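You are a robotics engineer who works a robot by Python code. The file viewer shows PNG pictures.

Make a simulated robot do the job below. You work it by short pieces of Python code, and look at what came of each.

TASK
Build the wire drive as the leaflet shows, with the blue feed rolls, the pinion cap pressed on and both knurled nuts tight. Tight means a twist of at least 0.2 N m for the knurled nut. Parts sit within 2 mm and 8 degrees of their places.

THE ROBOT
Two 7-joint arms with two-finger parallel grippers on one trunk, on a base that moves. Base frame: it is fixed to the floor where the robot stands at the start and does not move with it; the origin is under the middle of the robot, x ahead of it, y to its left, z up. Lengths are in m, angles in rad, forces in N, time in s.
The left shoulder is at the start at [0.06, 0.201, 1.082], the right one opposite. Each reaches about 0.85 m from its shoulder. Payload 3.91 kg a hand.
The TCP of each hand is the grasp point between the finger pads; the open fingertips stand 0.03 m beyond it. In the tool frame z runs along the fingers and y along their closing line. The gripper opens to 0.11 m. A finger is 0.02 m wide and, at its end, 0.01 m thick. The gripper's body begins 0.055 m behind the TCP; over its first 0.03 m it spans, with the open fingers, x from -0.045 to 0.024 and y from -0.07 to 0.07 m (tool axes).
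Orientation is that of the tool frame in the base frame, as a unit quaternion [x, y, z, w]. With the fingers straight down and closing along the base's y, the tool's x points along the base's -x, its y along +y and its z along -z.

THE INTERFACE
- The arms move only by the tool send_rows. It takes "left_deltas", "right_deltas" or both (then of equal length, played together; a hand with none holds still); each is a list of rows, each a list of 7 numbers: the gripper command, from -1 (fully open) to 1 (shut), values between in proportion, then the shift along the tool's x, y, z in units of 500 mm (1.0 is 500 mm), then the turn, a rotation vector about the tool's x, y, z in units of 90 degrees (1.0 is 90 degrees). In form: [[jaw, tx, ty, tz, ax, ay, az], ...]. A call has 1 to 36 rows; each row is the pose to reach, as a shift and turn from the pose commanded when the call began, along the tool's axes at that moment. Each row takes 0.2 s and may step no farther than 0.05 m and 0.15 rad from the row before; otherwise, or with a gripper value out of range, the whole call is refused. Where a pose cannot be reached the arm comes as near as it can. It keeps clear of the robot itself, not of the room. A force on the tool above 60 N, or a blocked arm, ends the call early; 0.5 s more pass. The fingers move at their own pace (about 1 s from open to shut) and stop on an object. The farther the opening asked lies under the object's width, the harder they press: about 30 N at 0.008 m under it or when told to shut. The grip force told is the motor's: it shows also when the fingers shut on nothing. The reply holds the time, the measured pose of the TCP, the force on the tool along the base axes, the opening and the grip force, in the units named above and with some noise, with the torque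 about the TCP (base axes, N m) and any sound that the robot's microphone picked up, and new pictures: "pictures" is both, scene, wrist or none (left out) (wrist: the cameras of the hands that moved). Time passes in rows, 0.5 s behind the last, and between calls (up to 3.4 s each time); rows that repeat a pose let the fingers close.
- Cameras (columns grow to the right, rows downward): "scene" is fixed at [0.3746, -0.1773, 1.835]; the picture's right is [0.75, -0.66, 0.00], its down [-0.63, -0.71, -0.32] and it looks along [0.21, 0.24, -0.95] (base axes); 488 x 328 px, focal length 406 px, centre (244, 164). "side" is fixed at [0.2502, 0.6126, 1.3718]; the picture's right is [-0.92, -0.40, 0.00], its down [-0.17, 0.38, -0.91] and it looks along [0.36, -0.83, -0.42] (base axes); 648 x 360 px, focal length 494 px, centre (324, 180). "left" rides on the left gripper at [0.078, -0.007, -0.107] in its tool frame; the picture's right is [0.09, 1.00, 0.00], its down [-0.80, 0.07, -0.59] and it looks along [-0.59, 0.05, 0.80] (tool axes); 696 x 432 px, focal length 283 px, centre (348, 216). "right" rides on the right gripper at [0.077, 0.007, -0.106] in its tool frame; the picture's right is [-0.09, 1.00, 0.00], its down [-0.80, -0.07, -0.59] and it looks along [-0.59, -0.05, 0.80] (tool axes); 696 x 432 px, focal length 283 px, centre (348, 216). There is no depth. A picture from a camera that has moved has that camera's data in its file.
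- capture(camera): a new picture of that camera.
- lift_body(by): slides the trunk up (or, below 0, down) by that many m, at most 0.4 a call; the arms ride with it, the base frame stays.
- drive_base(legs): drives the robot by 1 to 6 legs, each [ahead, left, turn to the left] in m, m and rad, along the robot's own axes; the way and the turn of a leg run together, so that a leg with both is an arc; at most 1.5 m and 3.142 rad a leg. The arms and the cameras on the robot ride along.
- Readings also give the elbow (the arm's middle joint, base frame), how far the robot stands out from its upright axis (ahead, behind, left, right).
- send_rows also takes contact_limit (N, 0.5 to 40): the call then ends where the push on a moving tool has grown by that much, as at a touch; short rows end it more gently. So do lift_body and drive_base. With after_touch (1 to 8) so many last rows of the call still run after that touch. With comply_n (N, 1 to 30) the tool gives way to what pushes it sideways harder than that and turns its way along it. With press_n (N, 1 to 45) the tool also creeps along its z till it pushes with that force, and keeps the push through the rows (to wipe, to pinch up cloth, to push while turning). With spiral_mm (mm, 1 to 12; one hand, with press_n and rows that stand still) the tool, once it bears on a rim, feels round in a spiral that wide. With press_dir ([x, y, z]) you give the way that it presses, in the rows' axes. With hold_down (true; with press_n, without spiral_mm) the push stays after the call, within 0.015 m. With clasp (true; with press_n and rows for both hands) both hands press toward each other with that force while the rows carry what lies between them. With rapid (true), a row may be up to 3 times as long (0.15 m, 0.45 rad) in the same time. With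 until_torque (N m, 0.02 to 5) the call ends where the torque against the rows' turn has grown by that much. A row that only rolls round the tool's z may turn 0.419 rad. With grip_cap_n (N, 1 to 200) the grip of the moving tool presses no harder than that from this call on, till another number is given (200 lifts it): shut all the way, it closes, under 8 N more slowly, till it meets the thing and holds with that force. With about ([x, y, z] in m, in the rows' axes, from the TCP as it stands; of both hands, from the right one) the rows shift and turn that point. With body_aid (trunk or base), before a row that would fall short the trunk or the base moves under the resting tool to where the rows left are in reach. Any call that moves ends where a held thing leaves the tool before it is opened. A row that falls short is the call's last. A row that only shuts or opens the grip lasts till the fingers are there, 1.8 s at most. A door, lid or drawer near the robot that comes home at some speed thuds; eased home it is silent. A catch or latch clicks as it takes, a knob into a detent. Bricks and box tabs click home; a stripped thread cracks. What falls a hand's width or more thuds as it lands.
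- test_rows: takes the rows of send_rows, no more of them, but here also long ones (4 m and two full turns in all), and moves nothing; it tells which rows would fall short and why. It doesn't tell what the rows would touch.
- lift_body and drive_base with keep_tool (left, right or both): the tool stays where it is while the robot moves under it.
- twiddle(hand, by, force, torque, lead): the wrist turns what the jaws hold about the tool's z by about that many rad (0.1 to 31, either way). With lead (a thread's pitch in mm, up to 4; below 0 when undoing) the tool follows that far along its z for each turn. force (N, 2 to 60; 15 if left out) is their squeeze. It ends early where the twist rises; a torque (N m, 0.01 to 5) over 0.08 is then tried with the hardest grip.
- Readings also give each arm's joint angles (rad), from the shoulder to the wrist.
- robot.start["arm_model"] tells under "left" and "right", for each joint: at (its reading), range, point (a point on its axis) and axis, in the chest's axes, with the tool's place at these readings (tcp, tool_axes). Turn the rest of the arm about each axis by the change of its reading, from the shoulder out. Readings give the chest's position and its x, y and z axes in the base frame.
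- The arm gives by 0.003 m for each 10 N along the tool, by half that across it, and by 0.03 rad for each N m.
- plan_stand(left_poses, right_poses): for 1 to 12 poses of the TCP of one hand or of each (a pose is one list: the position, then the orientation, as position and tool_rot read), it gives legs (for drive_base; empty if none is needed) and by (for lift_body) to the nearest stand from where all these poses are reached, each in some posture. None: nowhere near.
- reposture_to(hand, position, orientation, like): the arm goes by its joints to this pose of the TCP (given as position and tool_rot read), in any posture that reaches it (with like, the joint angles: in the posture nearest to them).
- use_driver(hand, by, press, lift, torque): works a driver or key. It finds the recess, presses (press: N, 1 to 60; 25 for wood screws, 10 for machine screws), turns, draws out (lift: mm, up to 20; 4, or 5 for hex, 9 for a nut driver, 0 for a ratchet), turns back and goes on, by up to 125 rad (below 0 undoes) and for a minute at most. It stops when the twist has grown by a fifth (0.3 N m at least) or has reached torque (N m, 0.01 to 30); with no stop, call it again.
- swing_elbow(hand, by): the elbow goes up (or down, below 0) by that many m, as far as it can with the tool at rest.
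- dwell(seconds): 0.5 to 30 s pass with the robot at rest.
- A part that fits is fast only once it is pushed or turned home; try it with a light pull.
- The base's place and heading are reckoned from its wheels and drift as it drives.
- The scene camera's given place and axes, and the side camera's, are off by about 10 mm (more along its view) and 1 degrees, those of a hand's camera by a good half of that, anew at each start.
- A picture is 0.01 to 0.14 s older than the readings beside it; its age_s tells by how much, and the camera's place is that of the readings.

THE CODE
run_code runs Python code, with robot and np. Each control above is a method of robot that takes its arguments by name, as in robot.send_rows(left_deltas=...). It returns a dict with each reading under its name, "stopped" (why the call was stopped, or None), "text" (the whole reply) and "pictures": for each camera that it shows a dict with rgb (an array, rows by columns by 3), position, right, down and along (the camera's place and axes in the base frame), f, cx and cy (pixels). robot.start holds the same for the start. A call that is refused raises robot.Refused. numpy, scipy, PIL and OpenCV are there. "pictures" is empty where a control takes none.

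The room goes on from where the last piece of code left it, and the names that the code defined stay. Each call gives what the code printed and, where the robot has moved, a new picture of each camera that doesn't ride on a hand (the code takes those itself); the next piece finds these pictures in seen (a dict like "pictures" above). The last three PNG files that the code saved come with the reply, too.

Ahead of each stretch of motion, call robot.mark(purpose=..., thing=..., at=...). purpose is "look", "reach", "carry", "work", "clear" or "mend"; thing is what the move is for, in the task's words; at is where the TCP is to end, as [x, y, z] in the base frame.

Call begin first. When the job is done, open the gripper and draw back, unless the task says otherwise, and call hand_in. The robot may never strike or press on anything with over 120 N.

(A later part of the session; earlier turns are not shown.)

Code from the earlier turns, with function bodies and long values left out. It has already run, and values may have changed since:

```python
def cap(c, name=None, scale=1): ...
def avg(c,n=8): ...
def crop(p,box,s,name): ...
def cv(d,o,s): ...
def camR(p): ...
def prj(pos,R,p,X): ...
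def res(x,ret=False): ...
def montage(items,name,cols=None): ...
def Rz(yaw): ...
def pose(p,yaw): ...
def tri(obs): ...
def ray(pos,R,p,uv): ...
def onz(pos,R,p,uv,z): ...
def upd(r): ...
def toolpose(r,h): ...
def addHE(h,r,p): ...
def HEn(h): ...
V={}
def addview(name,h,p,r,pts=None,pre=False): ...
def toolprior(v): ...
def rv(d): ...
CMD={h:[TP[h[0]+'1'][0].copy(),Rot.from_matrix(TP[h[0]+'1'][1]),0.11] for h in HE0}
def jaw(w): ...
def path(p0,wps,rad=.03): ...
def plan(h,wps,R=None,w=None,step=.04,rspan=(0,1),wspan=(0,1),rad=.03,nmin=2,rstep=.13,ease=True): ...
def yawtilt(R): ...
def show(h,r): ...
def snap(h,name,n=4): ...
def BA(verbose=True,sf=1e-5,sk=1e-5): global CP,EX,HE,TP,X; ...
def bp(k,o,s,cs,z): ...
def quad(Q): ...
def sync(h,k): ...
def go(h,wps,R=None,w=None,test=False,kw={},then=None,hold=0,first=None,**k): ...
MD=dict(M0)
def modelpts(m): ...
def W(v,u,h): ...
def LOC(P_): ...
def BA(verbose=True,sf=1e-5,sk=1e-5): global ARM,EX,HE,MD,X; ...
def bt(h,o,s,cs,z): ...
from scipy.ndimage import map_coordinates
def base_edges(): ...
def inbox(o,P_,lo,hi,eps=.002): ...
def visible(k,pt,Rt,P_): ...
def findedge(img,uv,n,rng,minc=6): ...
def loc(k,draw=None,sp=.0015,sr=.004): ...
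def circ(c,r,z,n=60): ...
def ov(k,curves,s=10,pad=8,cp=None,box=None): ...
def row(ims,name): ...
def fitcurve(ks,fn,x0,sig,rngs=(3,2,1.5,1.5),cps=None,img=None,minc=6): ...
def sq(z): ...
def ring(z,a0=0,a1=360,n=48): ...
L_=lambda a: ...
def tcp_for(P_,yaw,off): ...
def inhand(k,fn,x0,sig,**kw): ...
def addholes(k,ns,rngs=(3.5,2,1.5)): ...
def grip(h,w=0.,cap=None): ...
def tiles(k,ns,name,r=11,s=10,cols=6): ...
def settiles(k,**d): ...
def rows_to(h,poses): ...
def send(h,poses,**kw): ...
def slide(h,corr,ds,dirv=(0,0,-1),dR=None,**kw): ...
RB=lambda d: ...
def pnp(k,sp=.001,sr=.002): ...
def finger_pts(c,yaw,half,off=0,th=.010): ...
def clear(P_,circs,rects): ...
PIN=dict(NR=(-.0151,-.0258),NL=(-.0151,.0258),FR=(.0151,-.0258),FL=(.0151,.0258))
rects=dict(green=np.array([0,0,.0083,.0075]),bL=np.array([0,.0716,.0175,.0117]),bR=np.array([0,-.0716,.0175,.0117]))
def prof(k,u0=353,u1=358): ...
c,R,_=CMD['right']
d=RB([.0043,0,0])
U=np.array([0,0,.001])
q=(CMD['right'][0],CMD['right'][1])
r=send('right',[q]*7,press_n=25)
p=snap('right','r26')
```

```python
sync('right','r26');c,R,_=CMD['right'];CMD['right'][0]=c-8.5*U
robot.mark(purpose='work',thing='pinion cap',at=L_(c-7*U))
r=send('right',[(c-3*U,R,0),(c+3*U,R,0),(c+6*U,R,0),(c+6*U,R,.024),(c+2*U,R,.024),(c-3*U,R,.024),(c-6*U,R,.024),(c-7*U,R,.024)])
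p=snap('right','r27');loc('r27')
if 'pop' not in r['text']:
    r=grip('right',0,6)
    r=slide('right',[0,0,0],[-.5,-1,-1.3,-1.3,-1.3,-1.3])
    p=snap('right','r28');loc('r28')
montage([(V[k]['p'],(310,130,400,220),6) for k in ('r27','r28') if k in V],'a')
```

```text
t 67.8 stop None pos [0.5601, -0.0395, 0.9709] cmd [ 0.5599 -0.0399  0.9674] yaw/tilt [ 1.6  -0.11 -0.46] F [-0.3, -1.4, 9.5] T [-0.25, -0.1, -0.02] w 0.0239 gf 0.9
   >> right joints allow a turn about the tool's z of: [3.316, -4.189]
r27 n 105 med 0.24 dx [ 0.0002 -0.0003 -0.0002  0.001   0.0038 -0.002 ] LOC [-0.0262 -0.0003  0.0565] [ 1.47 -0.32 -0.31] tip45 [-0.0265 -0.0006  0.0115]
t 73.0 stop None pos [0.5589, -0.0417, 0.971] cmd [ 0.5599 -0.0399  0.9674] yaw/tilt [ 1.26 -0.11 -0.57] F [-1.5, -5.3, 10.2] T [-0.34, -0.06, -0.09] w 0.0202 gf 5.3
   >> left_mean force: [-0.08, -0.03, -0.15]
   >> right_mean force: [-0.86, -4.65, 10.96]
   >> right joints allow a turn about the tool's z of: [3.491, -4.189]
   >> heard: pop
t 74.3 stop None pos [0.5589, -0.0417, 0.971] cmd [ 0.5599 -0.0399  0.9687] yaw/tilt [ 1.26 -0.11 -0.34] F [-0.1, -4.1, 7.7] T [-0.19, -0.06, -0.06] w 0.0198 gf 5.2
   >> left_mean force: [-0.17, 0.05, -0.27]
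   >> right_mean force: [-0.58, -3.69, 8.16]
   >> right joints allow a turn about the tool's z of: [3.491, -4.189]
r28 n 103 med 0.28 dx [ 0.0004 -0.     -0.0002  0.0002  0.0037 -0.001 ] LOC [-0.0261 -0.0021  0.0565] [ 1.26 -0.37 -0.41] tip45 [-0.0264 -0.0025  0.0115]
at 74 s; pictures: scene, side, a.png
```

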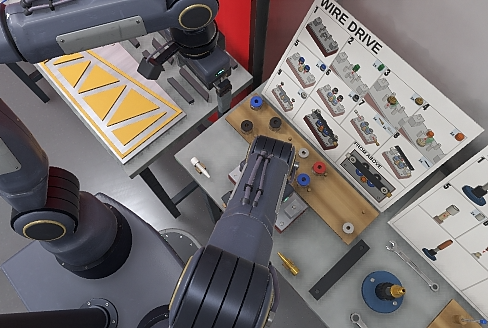

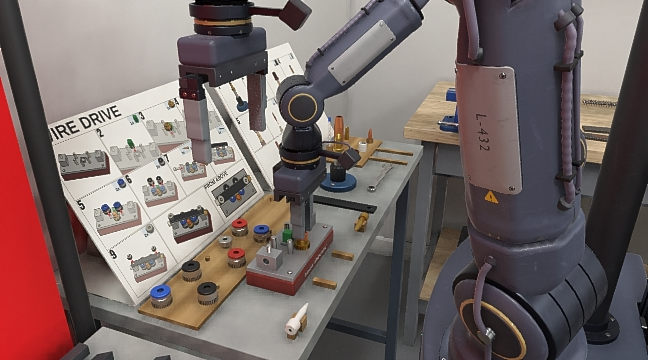

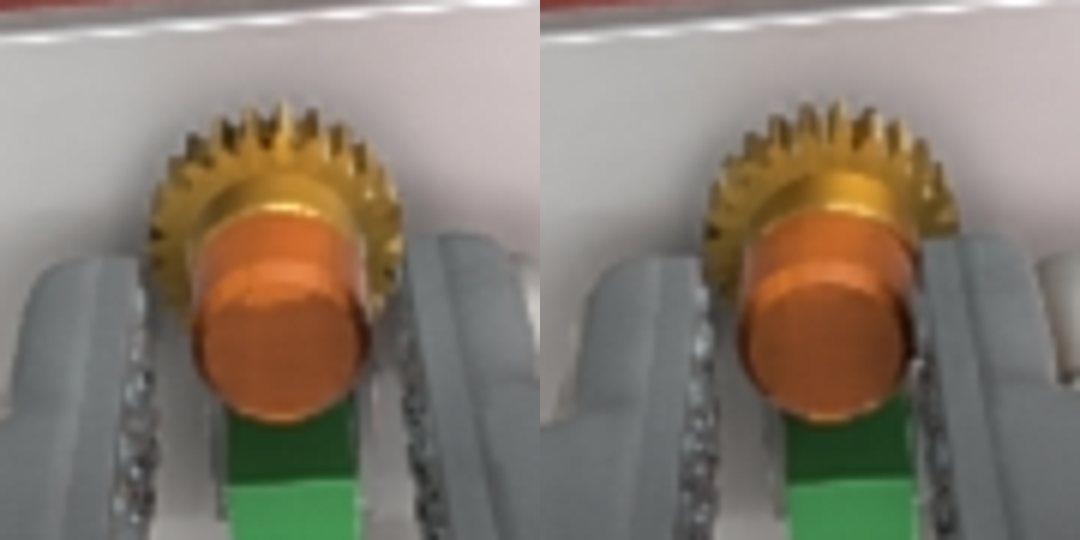

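```python
c,R,_=CMD['right'];d=RB([-.0048,0,0]);z0=MD['z']+.052;c2=np.r_[(c+d)[:2],z0]
robot.mark(purpose='mend',thing='pinion cap',at=L_(c2))
r=send('right',[(c+4*U,R,.021),(c+6*U+d/2,R,.024),(c+5*U+d,R,.024),(c2+4*U,R,.024),(c2+1*U,R,.024),(c2,R,.024)],grip_cap_n=20)
p=snap('right','r29');loc('r29');crop(p,(310,130,400,220),6,'a')
```

```text
t 76.0 stop None pos [0.5539, -0.041, 0.9644] cmd [ 0.5551 -0.0401  0.9661] yaw/tilt [1.38 0.11 0.  ] F [0.6, 0.2, 0.5] T [-0.01, 0.01, 0.01] w 0.0241 gf 0.0
   >> right joints allow a turn about the tool's z of: [3.316, -4.189]
   >> heard: snap
r29 n 91 med 0.22 dx [ 0.0001  0.0003  0.0002 -0.0021  0.0018 -0.0015] LOC [-0.0318 -0.0007  0.0507] [ 1.24 -0.01 -0.18] tip45 [-0.0318 -0.0008  0.0057]
at 76 s; pictures: scene, side, a.png
```

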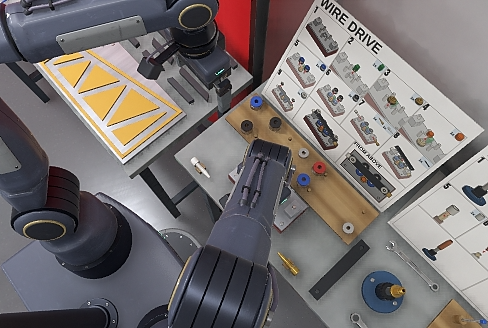

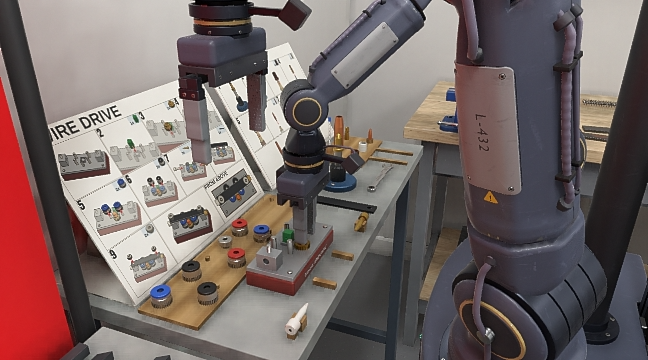

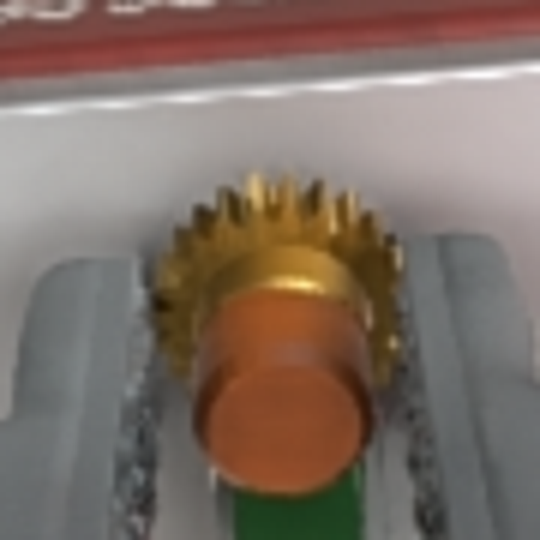

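```python
x=inhand('r29',ring(.0507-.028,100,260),[-.0056,0.0005,.009],[.002,.002,.0003])
sync('right','r29');c,R,_=CMD['right'];c=c+RB([0,.0006,0])
robot.mark(purpose='work',thing='pinion cap',at=L_(c+U))
r=send('right',[(c,R,.021),(c,R,0)],grip_cap_n=8)
r=slide('right',[0,0,0],[-.5,-1,-1.4,-1.4,-1.4])
p=snap('right','r30');loc('r30');crop(p,(310,130,400,220),6,'a')
```

```text
fit ['r29'] [-0.0062  0.0001  0.0079] n 45 med 0.19
t 77.0 stop None pos [0.5532, -0.0402, 0.9663] cmd [ 0.554  -0.0401  0.9648] yaw/tilt [ 1.38  0.   -0.23] F [1.0, -1.4, -0.2] T [-0.01, -0.01, 0.04] w 0.0174 gf 8.4
   >> right joints allow a turn about the tool's z of: [3.316, -4.189]
t 78.1 stop None pos [0.553, -0.0398, 0.9674] cmd [ 0.554  -0.0401  0.9662] yaw/tilt [ 1.49 -0.11 -0.35] F [-1.3, -0.8, -0.9] T [0.02, 0.03, 0.0] w 0.0174 gf 8.4
   >> left_mean force: [0.45, 0.46, -0.47]
   >> right_mean force: [-1.04, -0.08, -0.15]
   >> right joints allow a turn about the tool's z of: [3.316, -4.189]
   >> heard: pop
r30 n 92 med 0.2 dx [ 0.0019 -0.0001 -0.0007 -0.0022  0.001  -0.003 ] LOC [-0.0313  0.0005  0.0524] [ 1.21 -0.25 -0.41] tip45 [-0.0315  0.0002  0.0074]
at 78 s; pictures: scene, side, a.png
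```

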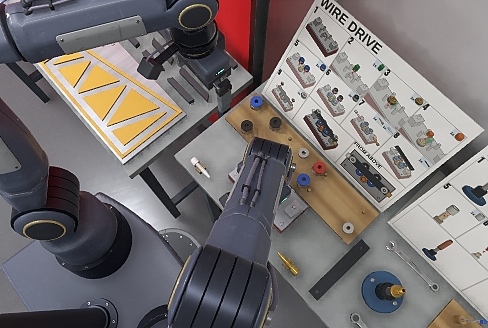

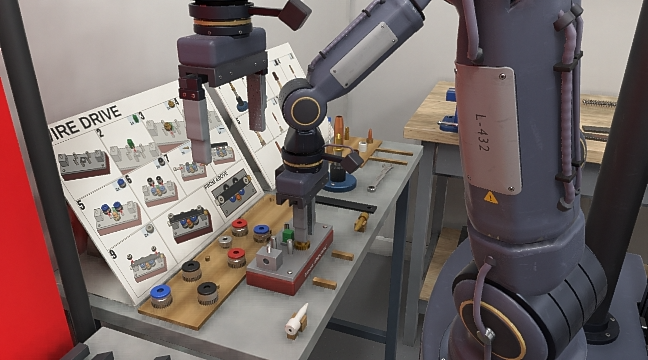

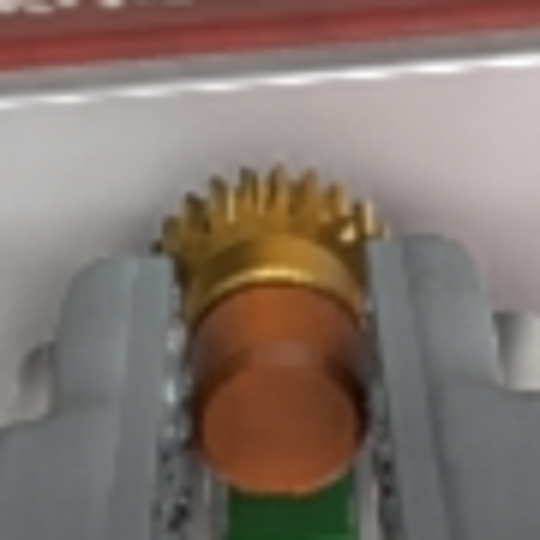

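```python
c,R,_=CMD['right']
robot.mark(purpose='mend',thing='pinion cap',at=L_(c))
r=slide('right',RB([0,-.0001,0]),[-3,-10,-19,-26,-28,-25,-19,-14,-10,-7,-4.5,-2.5,-1,0],contact_limit=6)
p=snap('right','r31');loc('r31')
assert LOC(TP['r31'][0])[2]<.054
sync('right','r31');c,R,_=CMD['right'];l=LOC(c);d=RB([-.026-l[0],0,0]);c1=np.r_[(c+d)[:2],MD['z']+.062]
robot.mark(purpose='work',thing='pinion cap',at=L_(c1))
r=send('right',[(c,R,.023),(c+5*U,R,.023),(c1+2*U-d*.7,R,.023),(c1+6*U,R,.02),(c1+6*U,R,0),(c1+3*U,R,0),(c1+U,R,0),(c1,R,0)],grip_cap_n=30)
p=snap('right','r32');loc('r32')
for i,dd in enumerate((2,1.5,1.5,2,3,4)):
    r=slide('right',[0,0,0],[dd/2,dd]);p=snap('right','r33_%d'%i);loc('r33_%d'%i)
montage([(V[k]['p'],(325,135,385,185),8) for k in ('r32','r33_0','r33_1','r33_2','r33_3','r33_5')],'a',3)
```

```text
t 81.5 stop None pos [0.553, -0.0398, 0.9675] cmd [ 0.554  -0.0402  0.9662] yaw/tilt [ 1.49 -0.11 -0.35] F [-0.5, 0.1, -0.3] T [0.03, 0.02, 0.01] w 0.0174 gf 8.7
   >> right joints allow a turn about the tool's z of: [3.316, -4.189]
r31 n 92 med 0.21 dx [ 0.0019 -0.0001 -0.0008 -0.0021  0.001  -0.0029] LOC [-0.0313  0.0005  0.0524] [ 1.23 -0.23 -0.41] tip45 [-0.0315  0.0002  0.0074]
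t 84.2 stop None pos [0.5588, -0.0398, 0.9763] cmd [ 0.5598 -0.0393  0.9761] yaw/tilt [ 1.38 -0.    0.11] F [0.3, -0.6, 0.1] T [0.02, 0.0, 0.0] w 0.0002 gf 21.7
   >> right joints allow a turn about the tool's z of: [3.491, -4.189]
r32 n 110 med 0.24 dx [ 0.0007  0.0002 -0.001   0.0009  0.0051 -0.0012] LOC [-0.0258  0.0005  0.0617] [ 1.29 -0.31  0.14] tip45 [-0.026   0.0006  0.0167]
t 84.7 stop None pos [0.5587, -0.04, 0.9762] cmd [ 0.5598 -0.0393  0.9741] yaw/tilt [ 1.38 -0.    0.11] F [1.0, 0.3, 3.4] T [0.03, 0.02, 0.0] w 0.0002 gf 21.7
   >> right joints allow a turn about the tool's z of: [3.491, -4.189]
r33_0 n 110 med 0.22 dx [ 0.0008  0.0003 -0.0009  0.0015  0.0053 -0.0011] LOC [-0.0258  0.0004  0.0616] [ 1.3  -0.29  0.21] tip45 [-0.026   0.0006  0.0166]
t 85.4 stop None pos [0.5588, -0.0401, 0.9759] cmd [ 0.5598 -0.0393  0.9726] yaw/tilt [ 1.38 -0.    0.11] F [-2.1, -0.8, 9.4] T [-0.02, 0.08, -0.02] w 0.0002 gf 21.5
   >> right joints allow a turn about the tool's z of: [3.491, -4.189]
r33_1 n 111 med 0.24 dx [ 0.0008  0.0003 -0.001   0.0009  0.0058 -0.0014] LOC [-0.0257  0.0003  0.0613] [ 1.28 -0.35  0.17] tip45 [-0.026   0.0004  0.0163]
t 86.0 stop None pos [0.5598, -0.04, 0.9736] cmd [ 0.5598 -0.0393  0.9711] yaw/tilt [ 1.38 -0.    0.23] F [-1.3, 0.4, 9.6] T [-0.01, 0.04, 0.03] w 0.0002 gf 22.1
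   >> right joints allow a turn about the tool's z of: [3.491, -4.189]
   >> heard: snap
r33_2 n 111 med 0.25 dx [ 0.0007 -0.0002  0.0002 -0.      0.0065 -0.0013] LOC [-0.0258  0.0001  0.0604] [ 1.3  -0.36  0.22] tip45 [-0.0261  0.0003  0.0154]
t 86.5 stop None pos [0.5599, -0.04, 0.9736] cmd [ 0.5598 -0.0393  0.9691] yaw/tilt [ 1.26 -0.    0.11] F [-0.1, -3.0, 16.0] T [-0.11, 0.09, -0.04] w 0.0002 gf 22.0
   >> right joints allow a turn about the tool's z of: [3.316, -4.189]
r33_3 n 111 med 0.26 dx [ 0.0006 -0.0002  0.0002  0.0003  0.0057 -0.001 ] LOC [-0.0258  0.0001  0.0604] [ 1.23 -0.31  0.16] tip45 [-0.026   0.0003  0.0154]
t 87.0 stop None pos [0.56, -0.0398, 0.9736] cmd [ 0.5598 -0.0393  0.9661] yaw/tilt [1.26 0.11 0.12] F [-1.5, -2.6, 20.4] T [-0.09, 0.08, -0.02] w 0.0002 gf 22.0
   >> right joints allow a turn about the tool's z of: [3.316, -4.189]
r33_4 n 111 med 0.23 dx [ 0.0006 -0.0001  0.0002 -0.0006  0.0064 -0.0007] LOC [-0.0257  0.0003  0.0603] [ 1.26 -0.25  0.08] tip45 [-0.0259  0.0004  0.0153]
t 87.7 stop None pos [0.5599, -0.0398, 0.9735] cmd [ 0.5598 -0.0393  0.9621] yaw/tilt [1.38 0.34 0.23] F [-1.4, -3.1, 31.7] T [-0.1, 0.12, 0.01] w 0.0002 gf 22.1
   >> right joints allow a turn about the tool's z of: [3.316, -4.189]
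r33_5 n 111 med 0.24 dx [ 0.0012  0.      0.0002  0.0006  0.0052 -0.0012] LOC [-0.0257  0.0003  0.0602] [ 1.3  -0.04  0.21] tip45 [-0.0258  0.0004  0.0152]
at 88 s; pictures: scene, side, a.png
```

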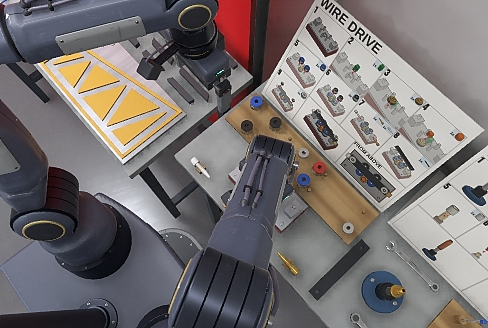

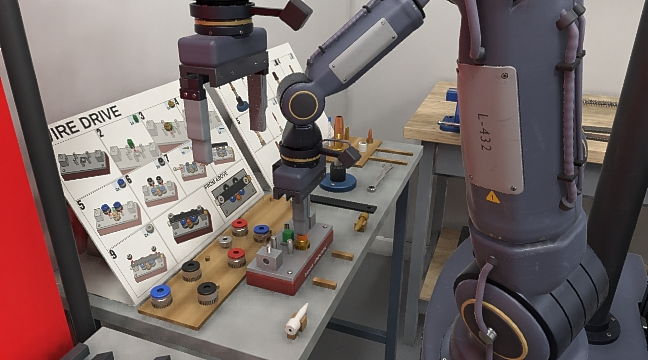

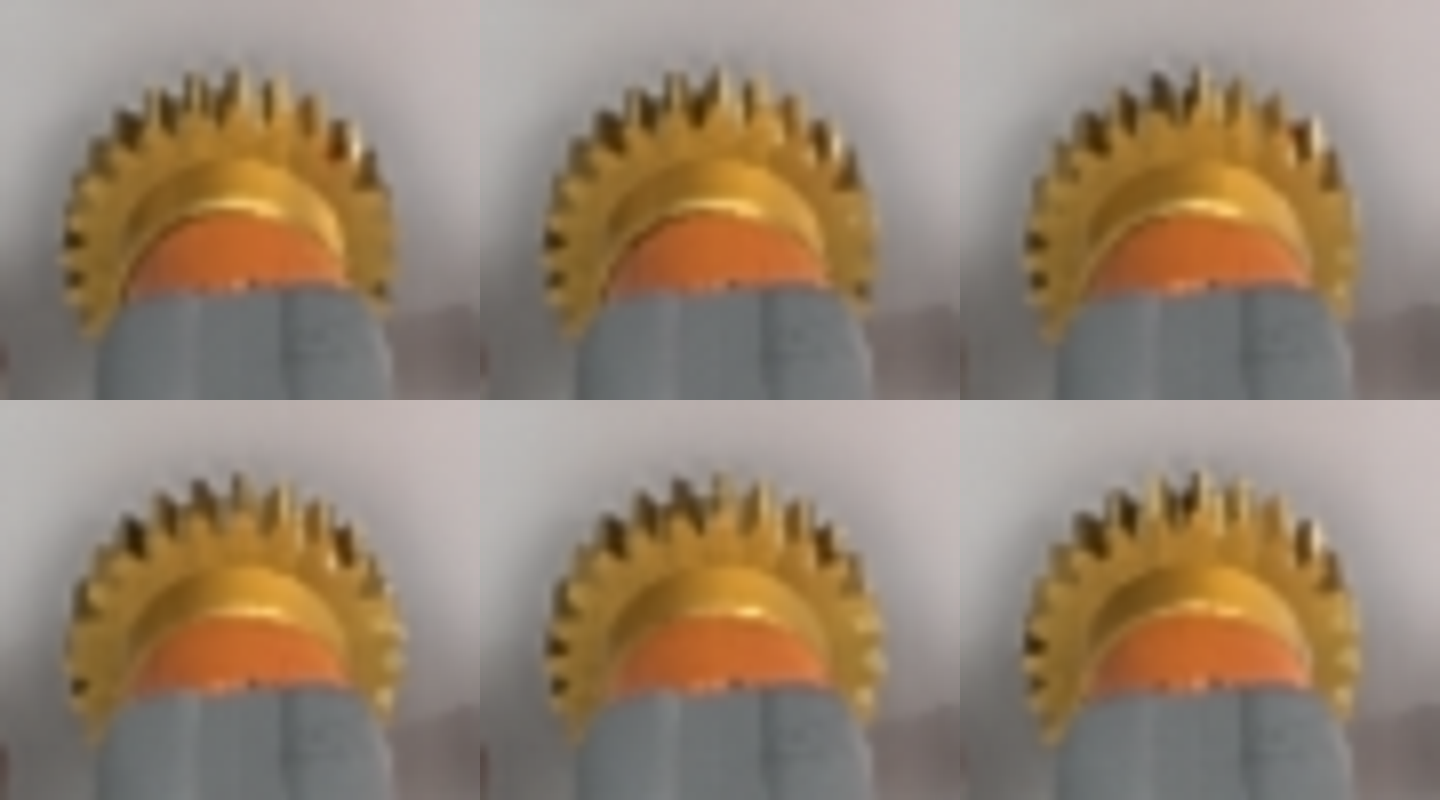

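```python
c,R,_=CMD['right'];d=RB([-.0052,-.0002,0]);c2=np.r_[(c+d)[:2],MD['z']+.0515]
robot.mark(purpose='work',thing='pinion cap',at=L_(c2))
r=send('right',[(c+6*U,R,0),(c+13*U,R,0),(c+18*U,R,0),(c+18*U+d/2,R,.012),(c+18*U+d,R,.024),(c+15*U+d,R,.024),(c2+6*U,R,.024),(c2+2*U,R,.024),(c2,R,.024)])
p=snap('right','r34');loc('r34');crop(p,(310,130,400,220),6,'a')
```

```text
t 89.8 stop None pos [0.5529, -0.0406, 0.9654] cmd [ 0.5546 -0.0397  0.9656] yaw/tilt [ 1.38 -0.23 -0.  ] F [0.1, -0.3, -0.2] T [0.01, 0.0, -0.03] w 0.024 gf 0.1
   >> right joints allow a turn about the tool's z of: [3.316, -4.189]
r34 n 92 med 0.19 dx [ 0.0018  0.0002  0.0004 -0.0013  0.0011 -0.0019] LOC [-0.0312 -0.0005  0.052 ] [ 1.24 -0.27 -0.14] tip45 [-0.0314 -0.0006  0.007 ]
at 90 s; pictures: scene, side, a.png
```

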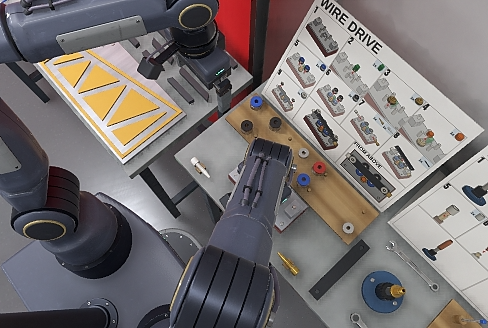

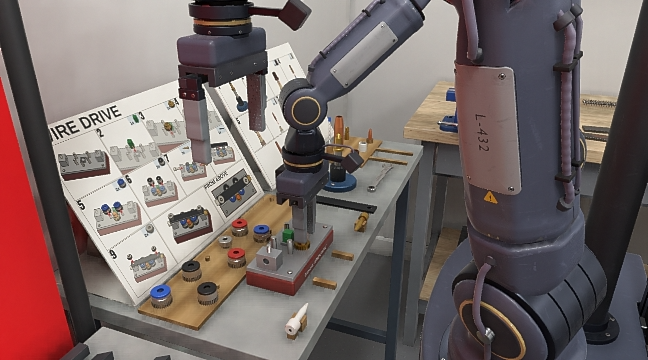

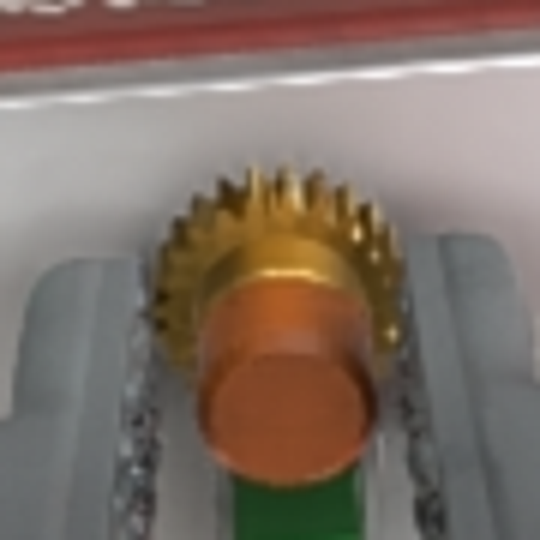

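```python
c,R,_=CMD['right'];c=c+RB([0,.0004,0])
r=send('right',[(c,R,.021),(c,R,0),(c,R,0),(c,R,0)],grip_cap_n=8)
r=slide('right',[0,0,0],[-.4,-.8,-.8,-.8,-.8])
p=snap('right','r35');loc('r35');crop(p,(310,130,400,220),6,'a')
```

```text
t 91.4 stop None pos [0.5532, -0.0399, 0.9659] cmd [ 0.5546 -0.0393  0.9656] yaw/tilt [ 1.49 -0.34 -0.  ] F [-1.8, 1.3, 0.0] T [0.05, 0.04, 0.0] w 0.0174 gf 5.7
   >> left_mean force: [-0.03, 0.33, 0.64]
   >> right_mean force: [-0.52, 1.67, 0.2]
   >> right joints allow a turn about the tool's z of: [3.316, -4.189]
t 92.5 stop None pos [0.5532, -0.0399, 0.9659] cmd [ 0.5546 -0.0393  0.9664] yaw/tilt [ 1.49 -0.34 -0.  ] F [-1.8, 1.3, -0.7] T [0.06, 0.02, -0.01] w 0.0174 gf 6.4
   >> left_mean force: [-0.25, -0.14, 0.12]
   >> right_mean force: [-0.9, 1.2, -0.15]
   >> right joints allow a turn about the tool's z of: [3.316, -4.189]
r35 n 92 med 0.21 dx [ 0.0012  0.     -0.0002 -0.0018  0.0026 -0.0021] LOC [-0.0315  0.0002  0.052 ] [ 1.29 -0.5  -0.15] tip45 [-0.0319  0.0001  0.007 ]
at 93 s; pictures: scene, side, a.png
```

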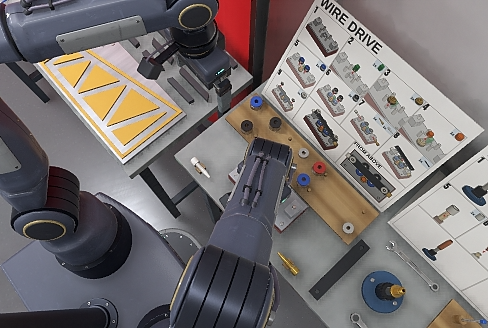

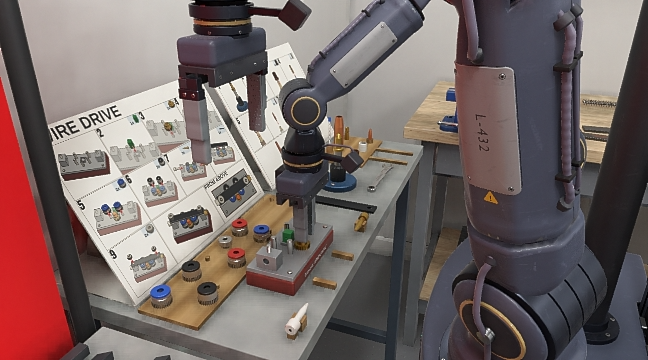

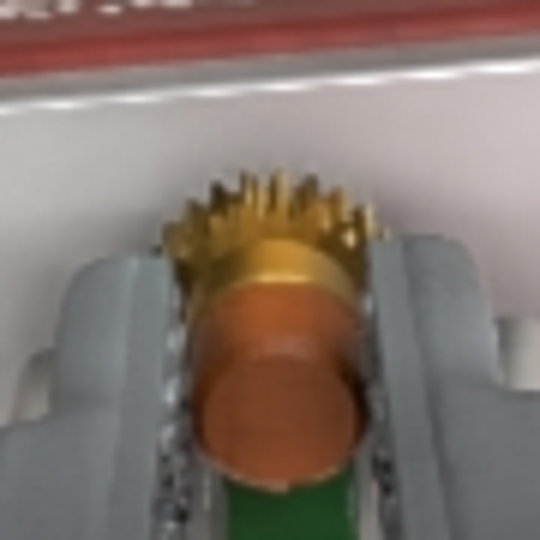

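```python
r=slide('right',[0,0,0],[-.35,-.7,-.7,-.7,-.7])
p=snap('right','r36');loc('r36');crop(p,(310,130,400,220),6,'a')
```

```text
t 93.6 stop None pos [0.5533, -0.0399, 0.9659] cmd [ 0.5546 -0.0393  0.9671] yaw/tilt [ 1.49 -0.46 -0.01] F [-0.9, 1.2, -3.3] T [0.06, 0.02, 0.01] w 0.0174 gf 6.6
   >> left_mean force: [-0.01, -0.11, -0.14]
   >> right_mean force: [-0.92, 1.26, -2.74]
   >> right joints allow a turn about the tool's z of: [3.316, -4.189]
r36 n 92 med 0.19 dx [ 0.0012  0.0001 -0.0002 -0.0014  0.0018 -0.0019] LOC [-0.0315  0.0002  0.052 ] [ 1.31 -0.53 -0.12] tip45 [-0.0319  0.0001  0.007 ]
at 94 s; pictures: scene, side, a.png
```

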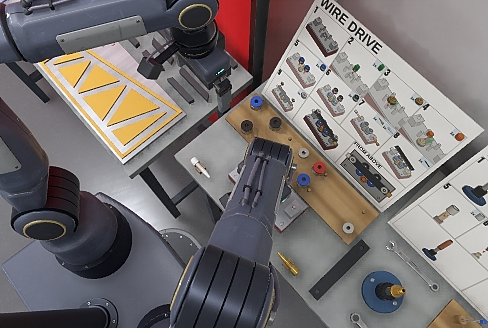

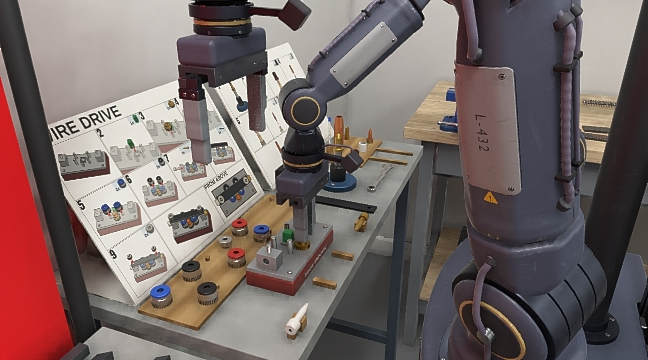

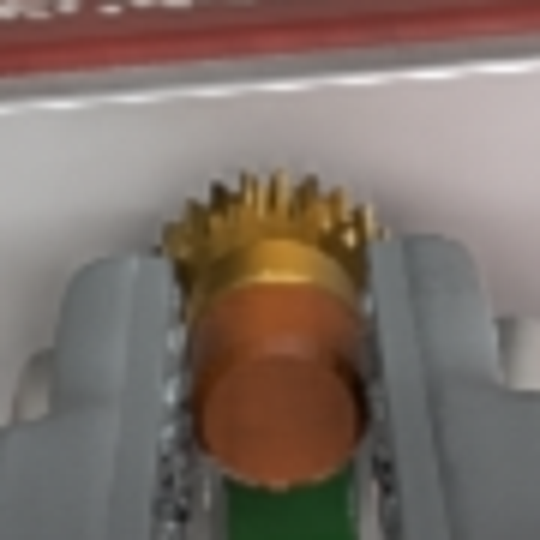

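```python
done=[]
for n,ys in (('NR',range(45,90,5)),('FR',range(-45,0,5))):
    done=[] if n=='NR' else ['NR','NL']
    circs={m:np.array([*PIN[m],.0145 if m in done else .0047]) for m in PIN if m!=n};circs['cap']=np.array([-.0264,0,.009])
    for off in (.004,.005,.006): print(n,off,[(y,float(clear(finger_pts(PIN[n],y,.0162,off),circs,rects)[1])) for y in ys])
def teeth(k,c,r,z,span=55,Ns=None,cp=None,ac=None,strip=False):
    cp=cp or CP[k];p=V[k]['p'];g=p['rgb'].astype(float).mean(2)
    a0=np.arctan2(cp[0][1]-c[1],cp[0][0]-c[0]) if ac is None else np.radians(ac);t=a0+np.radians(np.arange(-span,span+.1,.5))
    uv=prj(*cp,p,np.stack([c[0]+r*np.cos(t),c[1]+r*np.sin(t),0*t+z],1));v=np.log(map_coordinates(g,[uv[:,1]-.5,uv[:,0]-.5],order=3)+10)
    v=(v-np.polyval(np.polyfit(t-a0,v,3),t-a0))*np.hanning(len(t))**.5;out=[]
    for N in Ns:
        z_=(v*np.exp(1j*N*(t-a0))).mean();out.append((N,round(abs(z_),3),round(float(np.degrees(a0+np.angle(z_)/N)%(360/N)),1)))
    return [(a,float(b),c_) for a,b,c_ in out]
cP=W(-.026,0,.0085)
for k in ('r14','r27','r32','r34'): print(k,teeth(k,cP,.0131,cP[2],100,[24,25,26,27,28]))
for k in ('r2','r3'): print(k,teeth(k,X['pinion'],.0131,X['pinion'][2]-.008,100,[24,25,26,27,28]))
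for k in ('r3','r7','r12'): print(k,teeth(k,X['blueB'],.0157,.8866+.0045,55,[28,29,30,31,32,34]))
```

```text
NR 0.004 [(45, -4.7), (50, -2.5), (55, -0.3), (60, 1.7), (65, 2.2), (70, 0.1), (75, -1.2), (80, -1.2), (85, -0.8)]
NR 0.005 [(45, -3.7), (50, -1.5), (55, 0.7), (60, 2.7), (65, 3.2), (70, 1.1), (75, -0.6), (80, -1.2), (85, -0.8)]
NR 0.006 [(45, -2.7), (50, -0.5), (55, 1.7), (60, 3.7), (65, 4.1), (70, 2.0), (75, 0.1), (80, -0.9), (85, -0.8)]
FR 0.004 [(-45, -7.1), (-40, -5.4), (-35, -3.8), (-30, -2.3), (-25, -1.1), (-20, 0.0), (-15, 0.0), (-10, 0.0), (-5, 0.0)]
FR 0.005 [(-45, -8.1), (-40, -6.4), (-35, -4.8), (-30, -3.3), (-25, -2.0), (-20, -0.6), (-15, 0.0), (-10, 0.0), (-5, 0.0)]
FR 0.006 [(-45, -9.1), (-40, -7.4), (-35, -5.8), (-30, -4.3), (-25, -3.0), (-20, -1.5), (-15, 0.0), (-10, 0.0), (-5, 0.0)]
r14 [(24, 0.049, 9.9), (25, 0.036, 2.3), (26, 0.018, 8.0), (27, 0.017, 11.6), (28, 0.024, 3.7)]
r27 [(24, 0.069, 9.8), (25, 0.047, 2.6), (26, 0.016, 10.0), (27, 0.008, 7.5), (28, 0.016, 0.4)]
r32 [(24, 0.074, 10.1), (25, 0.043, 2.5), (26, 0.006, 4.7), (27, 0.032, 9.7), (28, 0.031, 2.8)]
r34 [(24, 0.047, 8.7), (25, 0.021, 1.5), (26, 0.008, 2.3), (27, 0.022, 8.6), (28, 0.023, 1.1)]
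r2 [(24, 0.121, 6.9), (25, 0.087, 2.7), (26, 0.022, 12.9), (27, 0.02, 1.7), (28, 0.021, 11.2)]
r3 [(24, 0.089, 7.2), (25, 0.05, 2.6), (26, 0.005, 10.2), (27, 0.023, 1.9), (28, 0.02, 10.9)]
r3 [(28, 0.059, 5.6), (29, 0.079, 2.5), (30, 0.085, 11.5), (31, 0.074, 8.2), (32, 0.049, 4.9), (34, 0.033, 7.0)]
r7 [(28, 0.053, 8.9), (29, 0.08, 4.5), (30, 0.091, 0.3), (31, 0.082, 8.1), (32, 0.055, 4.2), (34, 0.012, 2.7)]
r12 [(28, 0.059, 7.5), (29, 0.085, 3.6), (30, 0.096, 11.9), (31, 0.086, 8.0), (32, 0.056, 4.3), (34, 0.021, 3.4)]
at 94 s; pictures: none, as the robot has not moved
```

```python
c,R,_=CMD['right']
robot.mark(purpose='clear',thing='pinion cap',at=L_(c-U))
r=send('right',[(c-U,R,.024),(c-U,R,.024),(c-U,R,.024)],grip_cap_n=25)
assert r['right_width']>.021
c=CMD['right'][0]
tg=tcp_for([*X['blueB'][:2],.9323],62.2,[-.005,0,0])
robot.mark(purpose='reach',thing='blue feed roll',at=L_(tg))
r=go('right',[[c[0],c[1],1.012],[tg[0],tg[1],1.005],tg],62.2,.039,step=.028,rspan=(.22,.8),wspan=(.2,.6),hold=1,rad=.022)
p=snap('right','r37');crop(p,(0,0,696,280),2,'a');loc('r37')
ZR=.9094
zt=TP['r37'][0][2]-ZR
x=inhand('r37',ring(zt),[-.005,0,.005],[.002,.002,.0003],rngs=(4,2,1.5));print(zt)
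row([ov('r37',[circ(x,x[2],zt),circ(x,.0143,zt)],6,25,cp=HE['right'])],'b')
```

```text
t 94.6 stop None pos [0.5534, -0.0398, 0.9659] cmd [ 0.5546 -0.0393  0.9661] yaw/tilt [ 1.49 -0.23  0.11] F [0.2, -0.3, 0.1] T [0.0, -0.01, 0.0] w 0.0241 gf 0.0
   >> left_mean force: [0.02, -0.13, -0.27]
   >> right_mean force: [-0.29, 0.09, -0.09]
   >> right joints allow a turn about the tool's z of: [3.316, -4.189]
t 98.3 stop None pos [0.6569, -0.0779, 0.934] cmd [ 0.6574 -0.0779  0.9323] yaw/tilt [62.52 -0.08  0.35] F [0.3, 0.4, -0.6] T [0.01, -0.02, 0.02] w 0.0392 gf 0.2
   >> right joints allow a turn about the tool's z of: [4.538, -2.793]
r37 n 78 med 0.23 dx [-0.0005 -0.0012  0.0011  0.0004 -0.0059  0.002 ] LOC [ 0.0695 -0.0418  0.0203] [62.57  0.25  0.36] tip45 [ 0.0697 -0.0416 -0.0247]
fit ['r37'] [-0.0065 -0.0006  0.005 ] n 48 med 0.03
0.02495728886156534
at 98 s; pictures: scene, side, a.png, b.png
```

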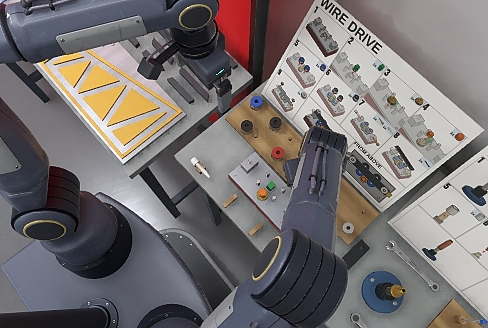

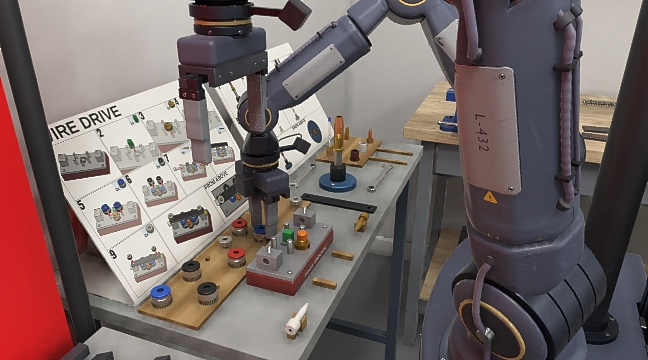

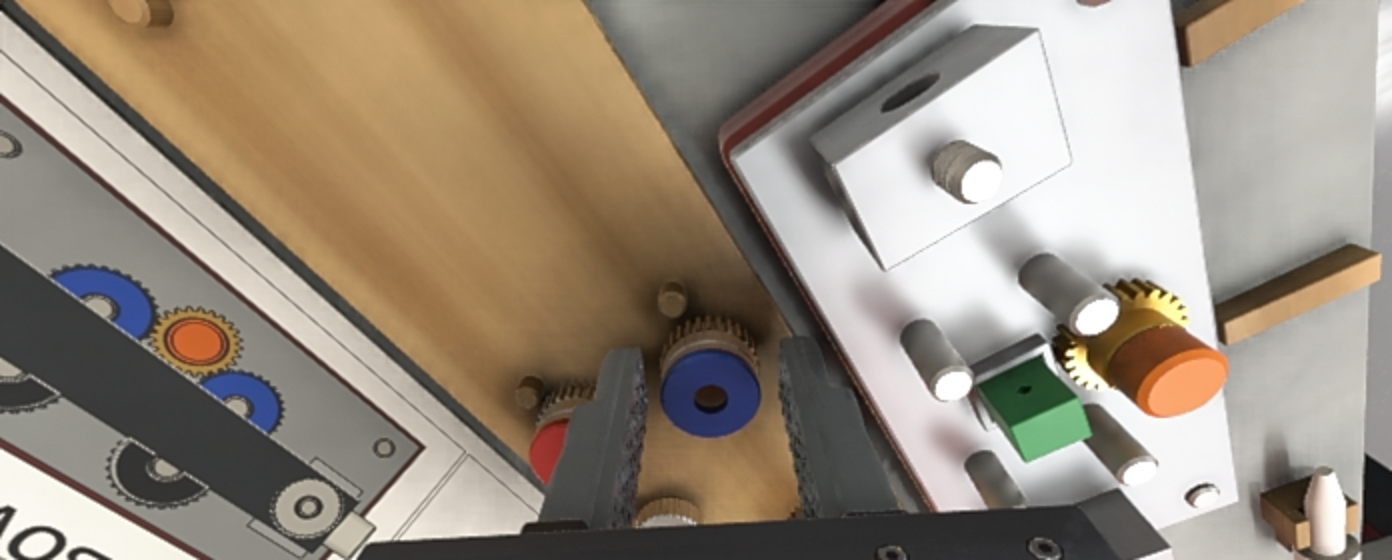

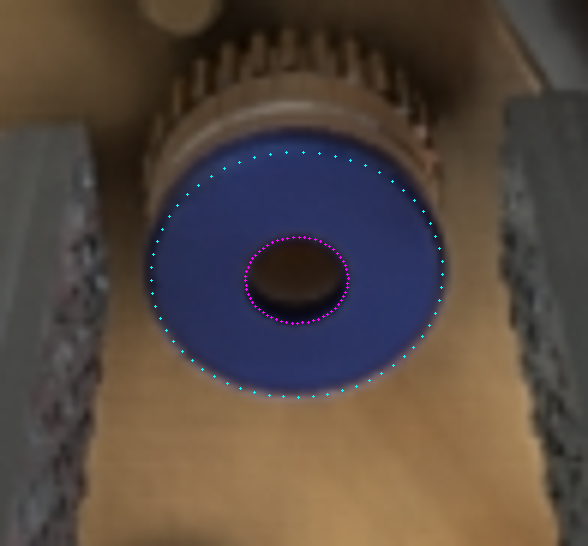

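```python
sync('right','r37');c,R,_=CMD['right'];c=c+R.apply([-.0015,-.0006,.0015])
r=send('right',[(c,R,.036),(c,R,0)],grip_cap_n=25)
assert .025<r['right_width']<.032
p=snap('right','r38');loc('r38');zt=TP['r38'][0][2]-ZR
x=inhand('r38',ring(zt),[-.005,0,.005],[.002,.002,.0003],rngs=(4,2,1.5));print(zt)
sync('right','r38');c=CMD['right'][0];yw=64.8
tg=tcp_for(W(*PIN['NR'],.025+.006+.023+zt),yw,[x[0],x[1],0])
robot.mark(purpose='carry',thing='blue feed roll',at=L_(tg))
r=go('right',[[c[0],c[1],1.018],[tg[0],tg[1],1.018],tg],yw,step=.025,rspan=(.15,.8),hold=2,rad=.025)
p=snap('right','r39');loc('r39','a');x=inhand('r39',ring(zt),x,[.002,.002,.0003])
```

```text
t 99.2 stop None pos [0.657, -0.0761, 0.9311] cmd [ 0.6578 -0.0776  0.9329] yaw/tilt [62.52 -0.08  0.35] F [0.3, -0.9, 0.1] T [0.0, 0.02, 0.0] w 0.0284 gf 23.7
   >> right joints allow a turn about the tool's z of: [4.538, -2.793]
r38 n 77 med 0.24 dx [ 0.0005 -0.0015  0.0025 -0.0005 -0.0064  0.0007] LOC [ 0.0708 -0.0409  0.019 ] [62.5   0.25  0.33] tip45 [ 0.071  -0.0406 -0.026 ]
fit ['r38'] [-0.005   0.      0.0051] n 48 med 0.06
0.023650723603561352
t 101.9 stop None pos [0.5706, -0.0685, 0.9886] cmd [ 0.5694 -0.0698  0.9917] yaw/tilt [64.68  0.06 -0.1 ] F [-0.2, -0.4, -0.5] T [-0.01, 0.02, -0.02] w 0.0282 gf 24.0
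   >> left_mean force: [-0.3, 0.19, -0.21]
   >> right_mean force: [0.45, -0.01, -1.13]
   >> right joints allow a turn about the tool's z of: [4.538, -3.142]
r39 n 83 med 0.17 dx [-0.0005 -0.0011 -0.0016  0.0178 -0.0148  0.0025] LOC [-0.0167 -0.0301  0.0734] [64.83  0.92  0.94] tip45 [-0.0159 -0.0294  0.0284]
fit ['r39'] [-0.0049  0.      0.0051] n 48 med 0.04
at 102 s; pictures: scene, side, a.png
```

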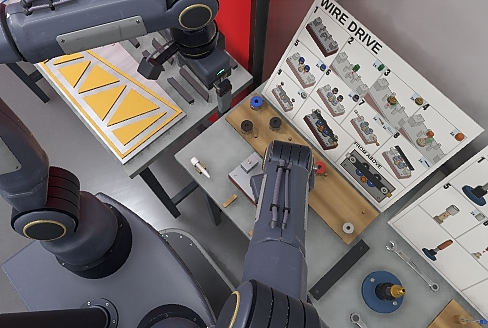

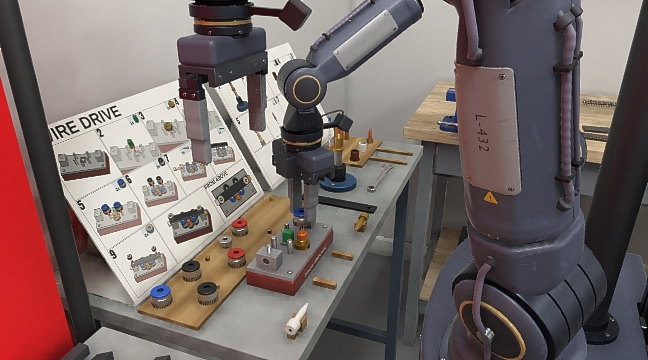

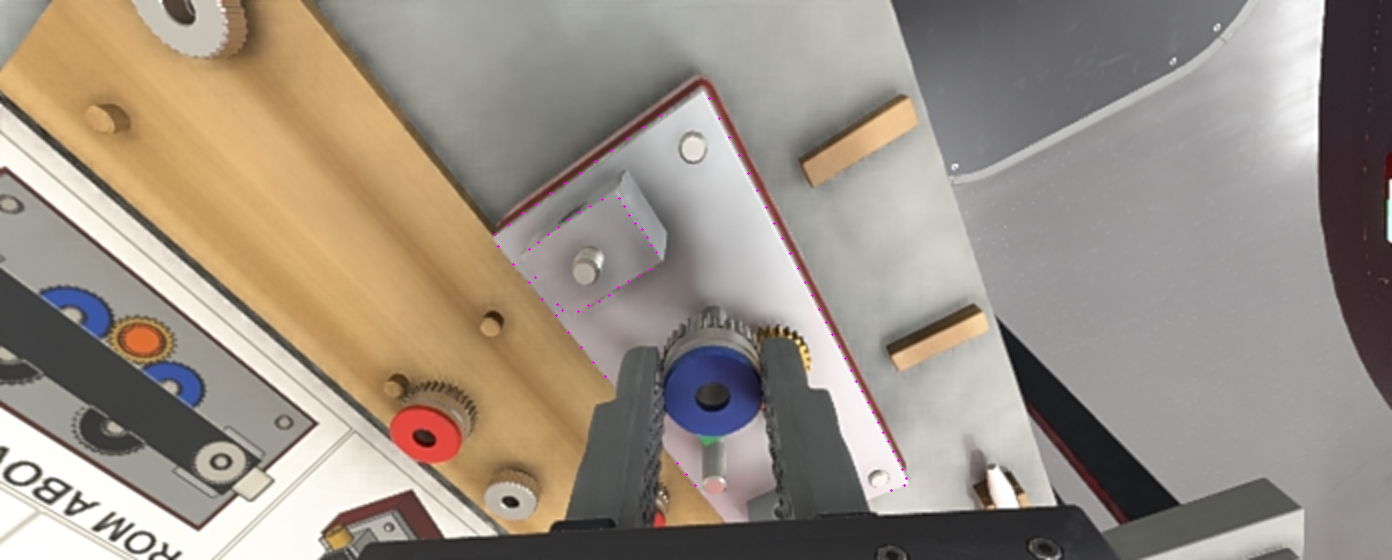

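```python
def reprior(k):
    v=V[k];h=v['h'];pt,Rt=toolprior(v)
    if h=='left': ca=np.array([.6,0,.95]);pt=rv(ARM[3:])@(pt-ca)+ca+ARM[:3];Rt=rv(ARM[3:])@Rt
    TP[k]=(pt,Rt);CP[k]=(pt+Rt@HE[h][0],Rt@HE[h][1])
reprior('r39');reprior('r38')
tiles('r39',['screwR','screwL','studR','pinFL','plNR','plNL','plFR','bRno','bRni','pegC','redB','nutA'],'a')
tiles('r38',['studR','pinFR','pinNR','pinNL','screwL','plFR','bRfo','bRno','bRni','bRfi','holeRo','pegC'],'b',r=16,s=7)
```

```text
at 102 s; pictures: a.png, b.png
```

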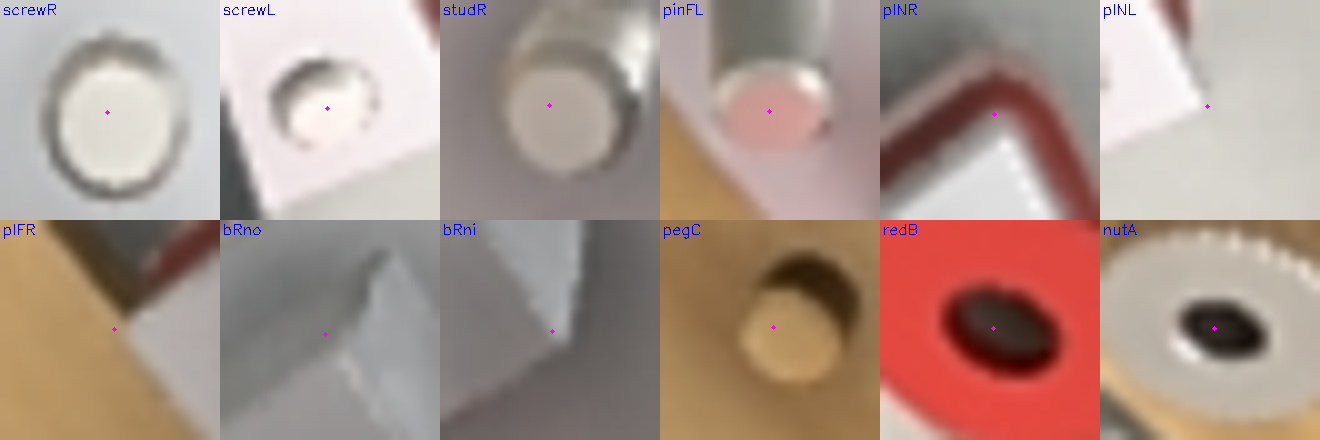

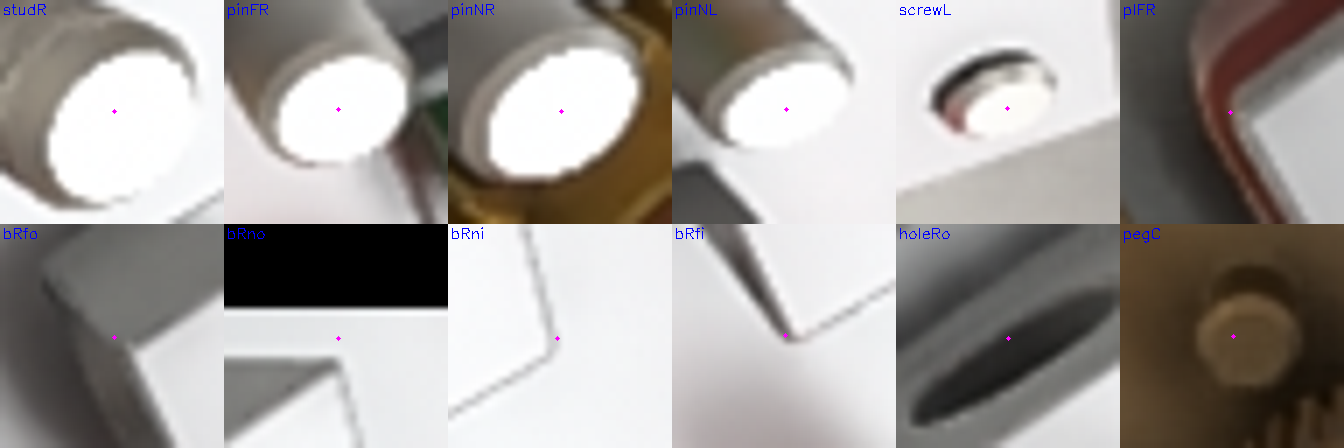

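```python
settiles('r39',screwR=(116,125),screwL=(330,115),studR=(561,120),pinFL=(773,116),plNR=(1002,128),plNL=(1205,105),bRno=(337,349),bRni=(568,344),pegC=(791,337),redB=(1001,331),nutA=(1221,331))
settiles('r38',studR=(121,126),pinFR=(343,108),pinNR=(563,112),pinNL=(784,105),screwL=(1008,107),plFR=(1245,124),bRfo=(128,345),bRno=(339,360),bRni=(555,353),bRfi=(793,343),holeRo=(1016,355),pegC=(1248,340))
V['r38']['pts']['blueB']=tuple(prj(*HE['right'],p,np.array([-.005,0,.02365])))
del V['r38']['pts']['blueB']
BA()
zt=TP['r38'][0][2]-ZR;x=inhand('r39',ring(zt),x,[.002,.002,.0003])
pt,Rt=TP['r39'];print(zt,'bottom',LOC(pt+Rt@[x[0],x[1],zt+.023]),'pin',LOC(X['pinNR']),yawtilt(Rt))
cR=pt+Rt@[x[0],x[1],zt+.0183];print(teeth('r39',cR,.0157,cR[2],45,[30]))
```

```text
he [[-0.0013 -0.0014  0.0013  0.0008  0.0003 -0.003 ]
 [ 0.0077 -0.0047 -0.0083  0.0065  0.0035 -0.0071]] 
sd [[0.0006 0.0008 0.0007 0.0039 0.0042 0.0027]
 [0.0003 0.0002 0.0006 0.0009 0.0012 0.0019]] od [ 0.0006  0.0006 -0.0011] ex [-0.0006  0.      0.      0.     -0.     -0.    ] arm [-0.     -0.001   0.0003  0.003   0.0016  0.0001] rms 0.8944279688765658
scene [ 0.0102  0.0029 -0.0127 -0.0125  0.0044  0.0163] screwL [-0.65 -0.63]
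side [-0.0069  0.0054  0.0079 -0.0022  0.0096 -0.0048] pinNL [-0.16  0.85]
l0 [ 0.0004 -0.0001  0.0007 -0.0014  0.0014  0.0002] shaft [-0.46  1.34]
l1 [-0.0004 -0.0003 -0.0005  0.0017 -0.0015 -0.0002] shaft [ 0.65 -0.26]
r0 [-0.0003  0.0002  0.0004  0.0003  0.0025 -0.0001] studR [0.34 0.76]
r1 [ 0.      0.0026 -0.0011 -0.0001 -0.0009 -0.001 ] studL [ 0.87 -0.1 ]
r2 [ 0.     -0.001   0.      0.0004 -0.0003 -0.0012] plFR [0.55 0.71]
r3 [-0.0001 -0.0003 -0.0004 -0.0004 -0.0007  0.0019] bRnoB [-1.57 -0.58]
r4 [-0.0007  0.0005  0.     -0.0003  0.0006 -0.0005] bLnoB [-1.14 -0.29]
r7 [-0.0002  0.0011 -0.0001  0.0003  0.0003 -0.0005] pegC [0.47 0.26]
r9 [ 0.0002  0.0001 -0.0005  0.0011 -0.0004 -0.0001] bRfi [-0.33 -0.  ]
r12 [ 0.0002  0.0008  0.0003  0.0007 -0.      0.0015] nutA [ 0.21 -0.06]
r38 [ 0.0005 -0.001   0.0008 -0.0008 -0.0004 -0.0007] bRfo [-0.13  0.65]
r39 [ 0.0001 -0.0007  0.0001  0.0006  0.      0.0002] pegC [-0.65 -0.24]
left [-0.  -0.   0.   0.6  0.1  0.  -0.2 -0.6]
right [-0.3  0.3  0.   0.5  0.1  0.1 -0.6  0.2  0.5  0.   1.2 -0.4 -1.1 -0.  -0.1  0.9]
{'x': 0.5858, 'y': -0.0389, 'z': 0.9137, 'yaw': 0.0313, 'pinU': 0.0258, 'pinV': 0.0152, 'pinH': 0.0249, 'studU': 0.0715, 'studH': 0.038, 'bi': 0.0599, 'bo': 0.0833, 'bV': 0.0175, 'bH': 0.0256, 'holeH': 0.0149, 'plU': 0.0888, 'plN': -0.049, 'plF': 0.0333, 'scU': 0.0774, 'scV': -0.0388, 'scH': 0.0028, 'shV': -0.0264, 'shH': 0.0238, 'poH': 0.0049}
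fit ['r39'] [-0.0037  0.0001  0.005 ] n 48 med 0.04
0.021894068198345717 bottom [-0.0144 -0.0265  0.0305] pin [-0.0152 -0.0258  0.0249] [64.7   0.07 -0.04]
[(30, 0.033, 2.4)]
at 102 s; pictures: none, as the robot has not moved
```

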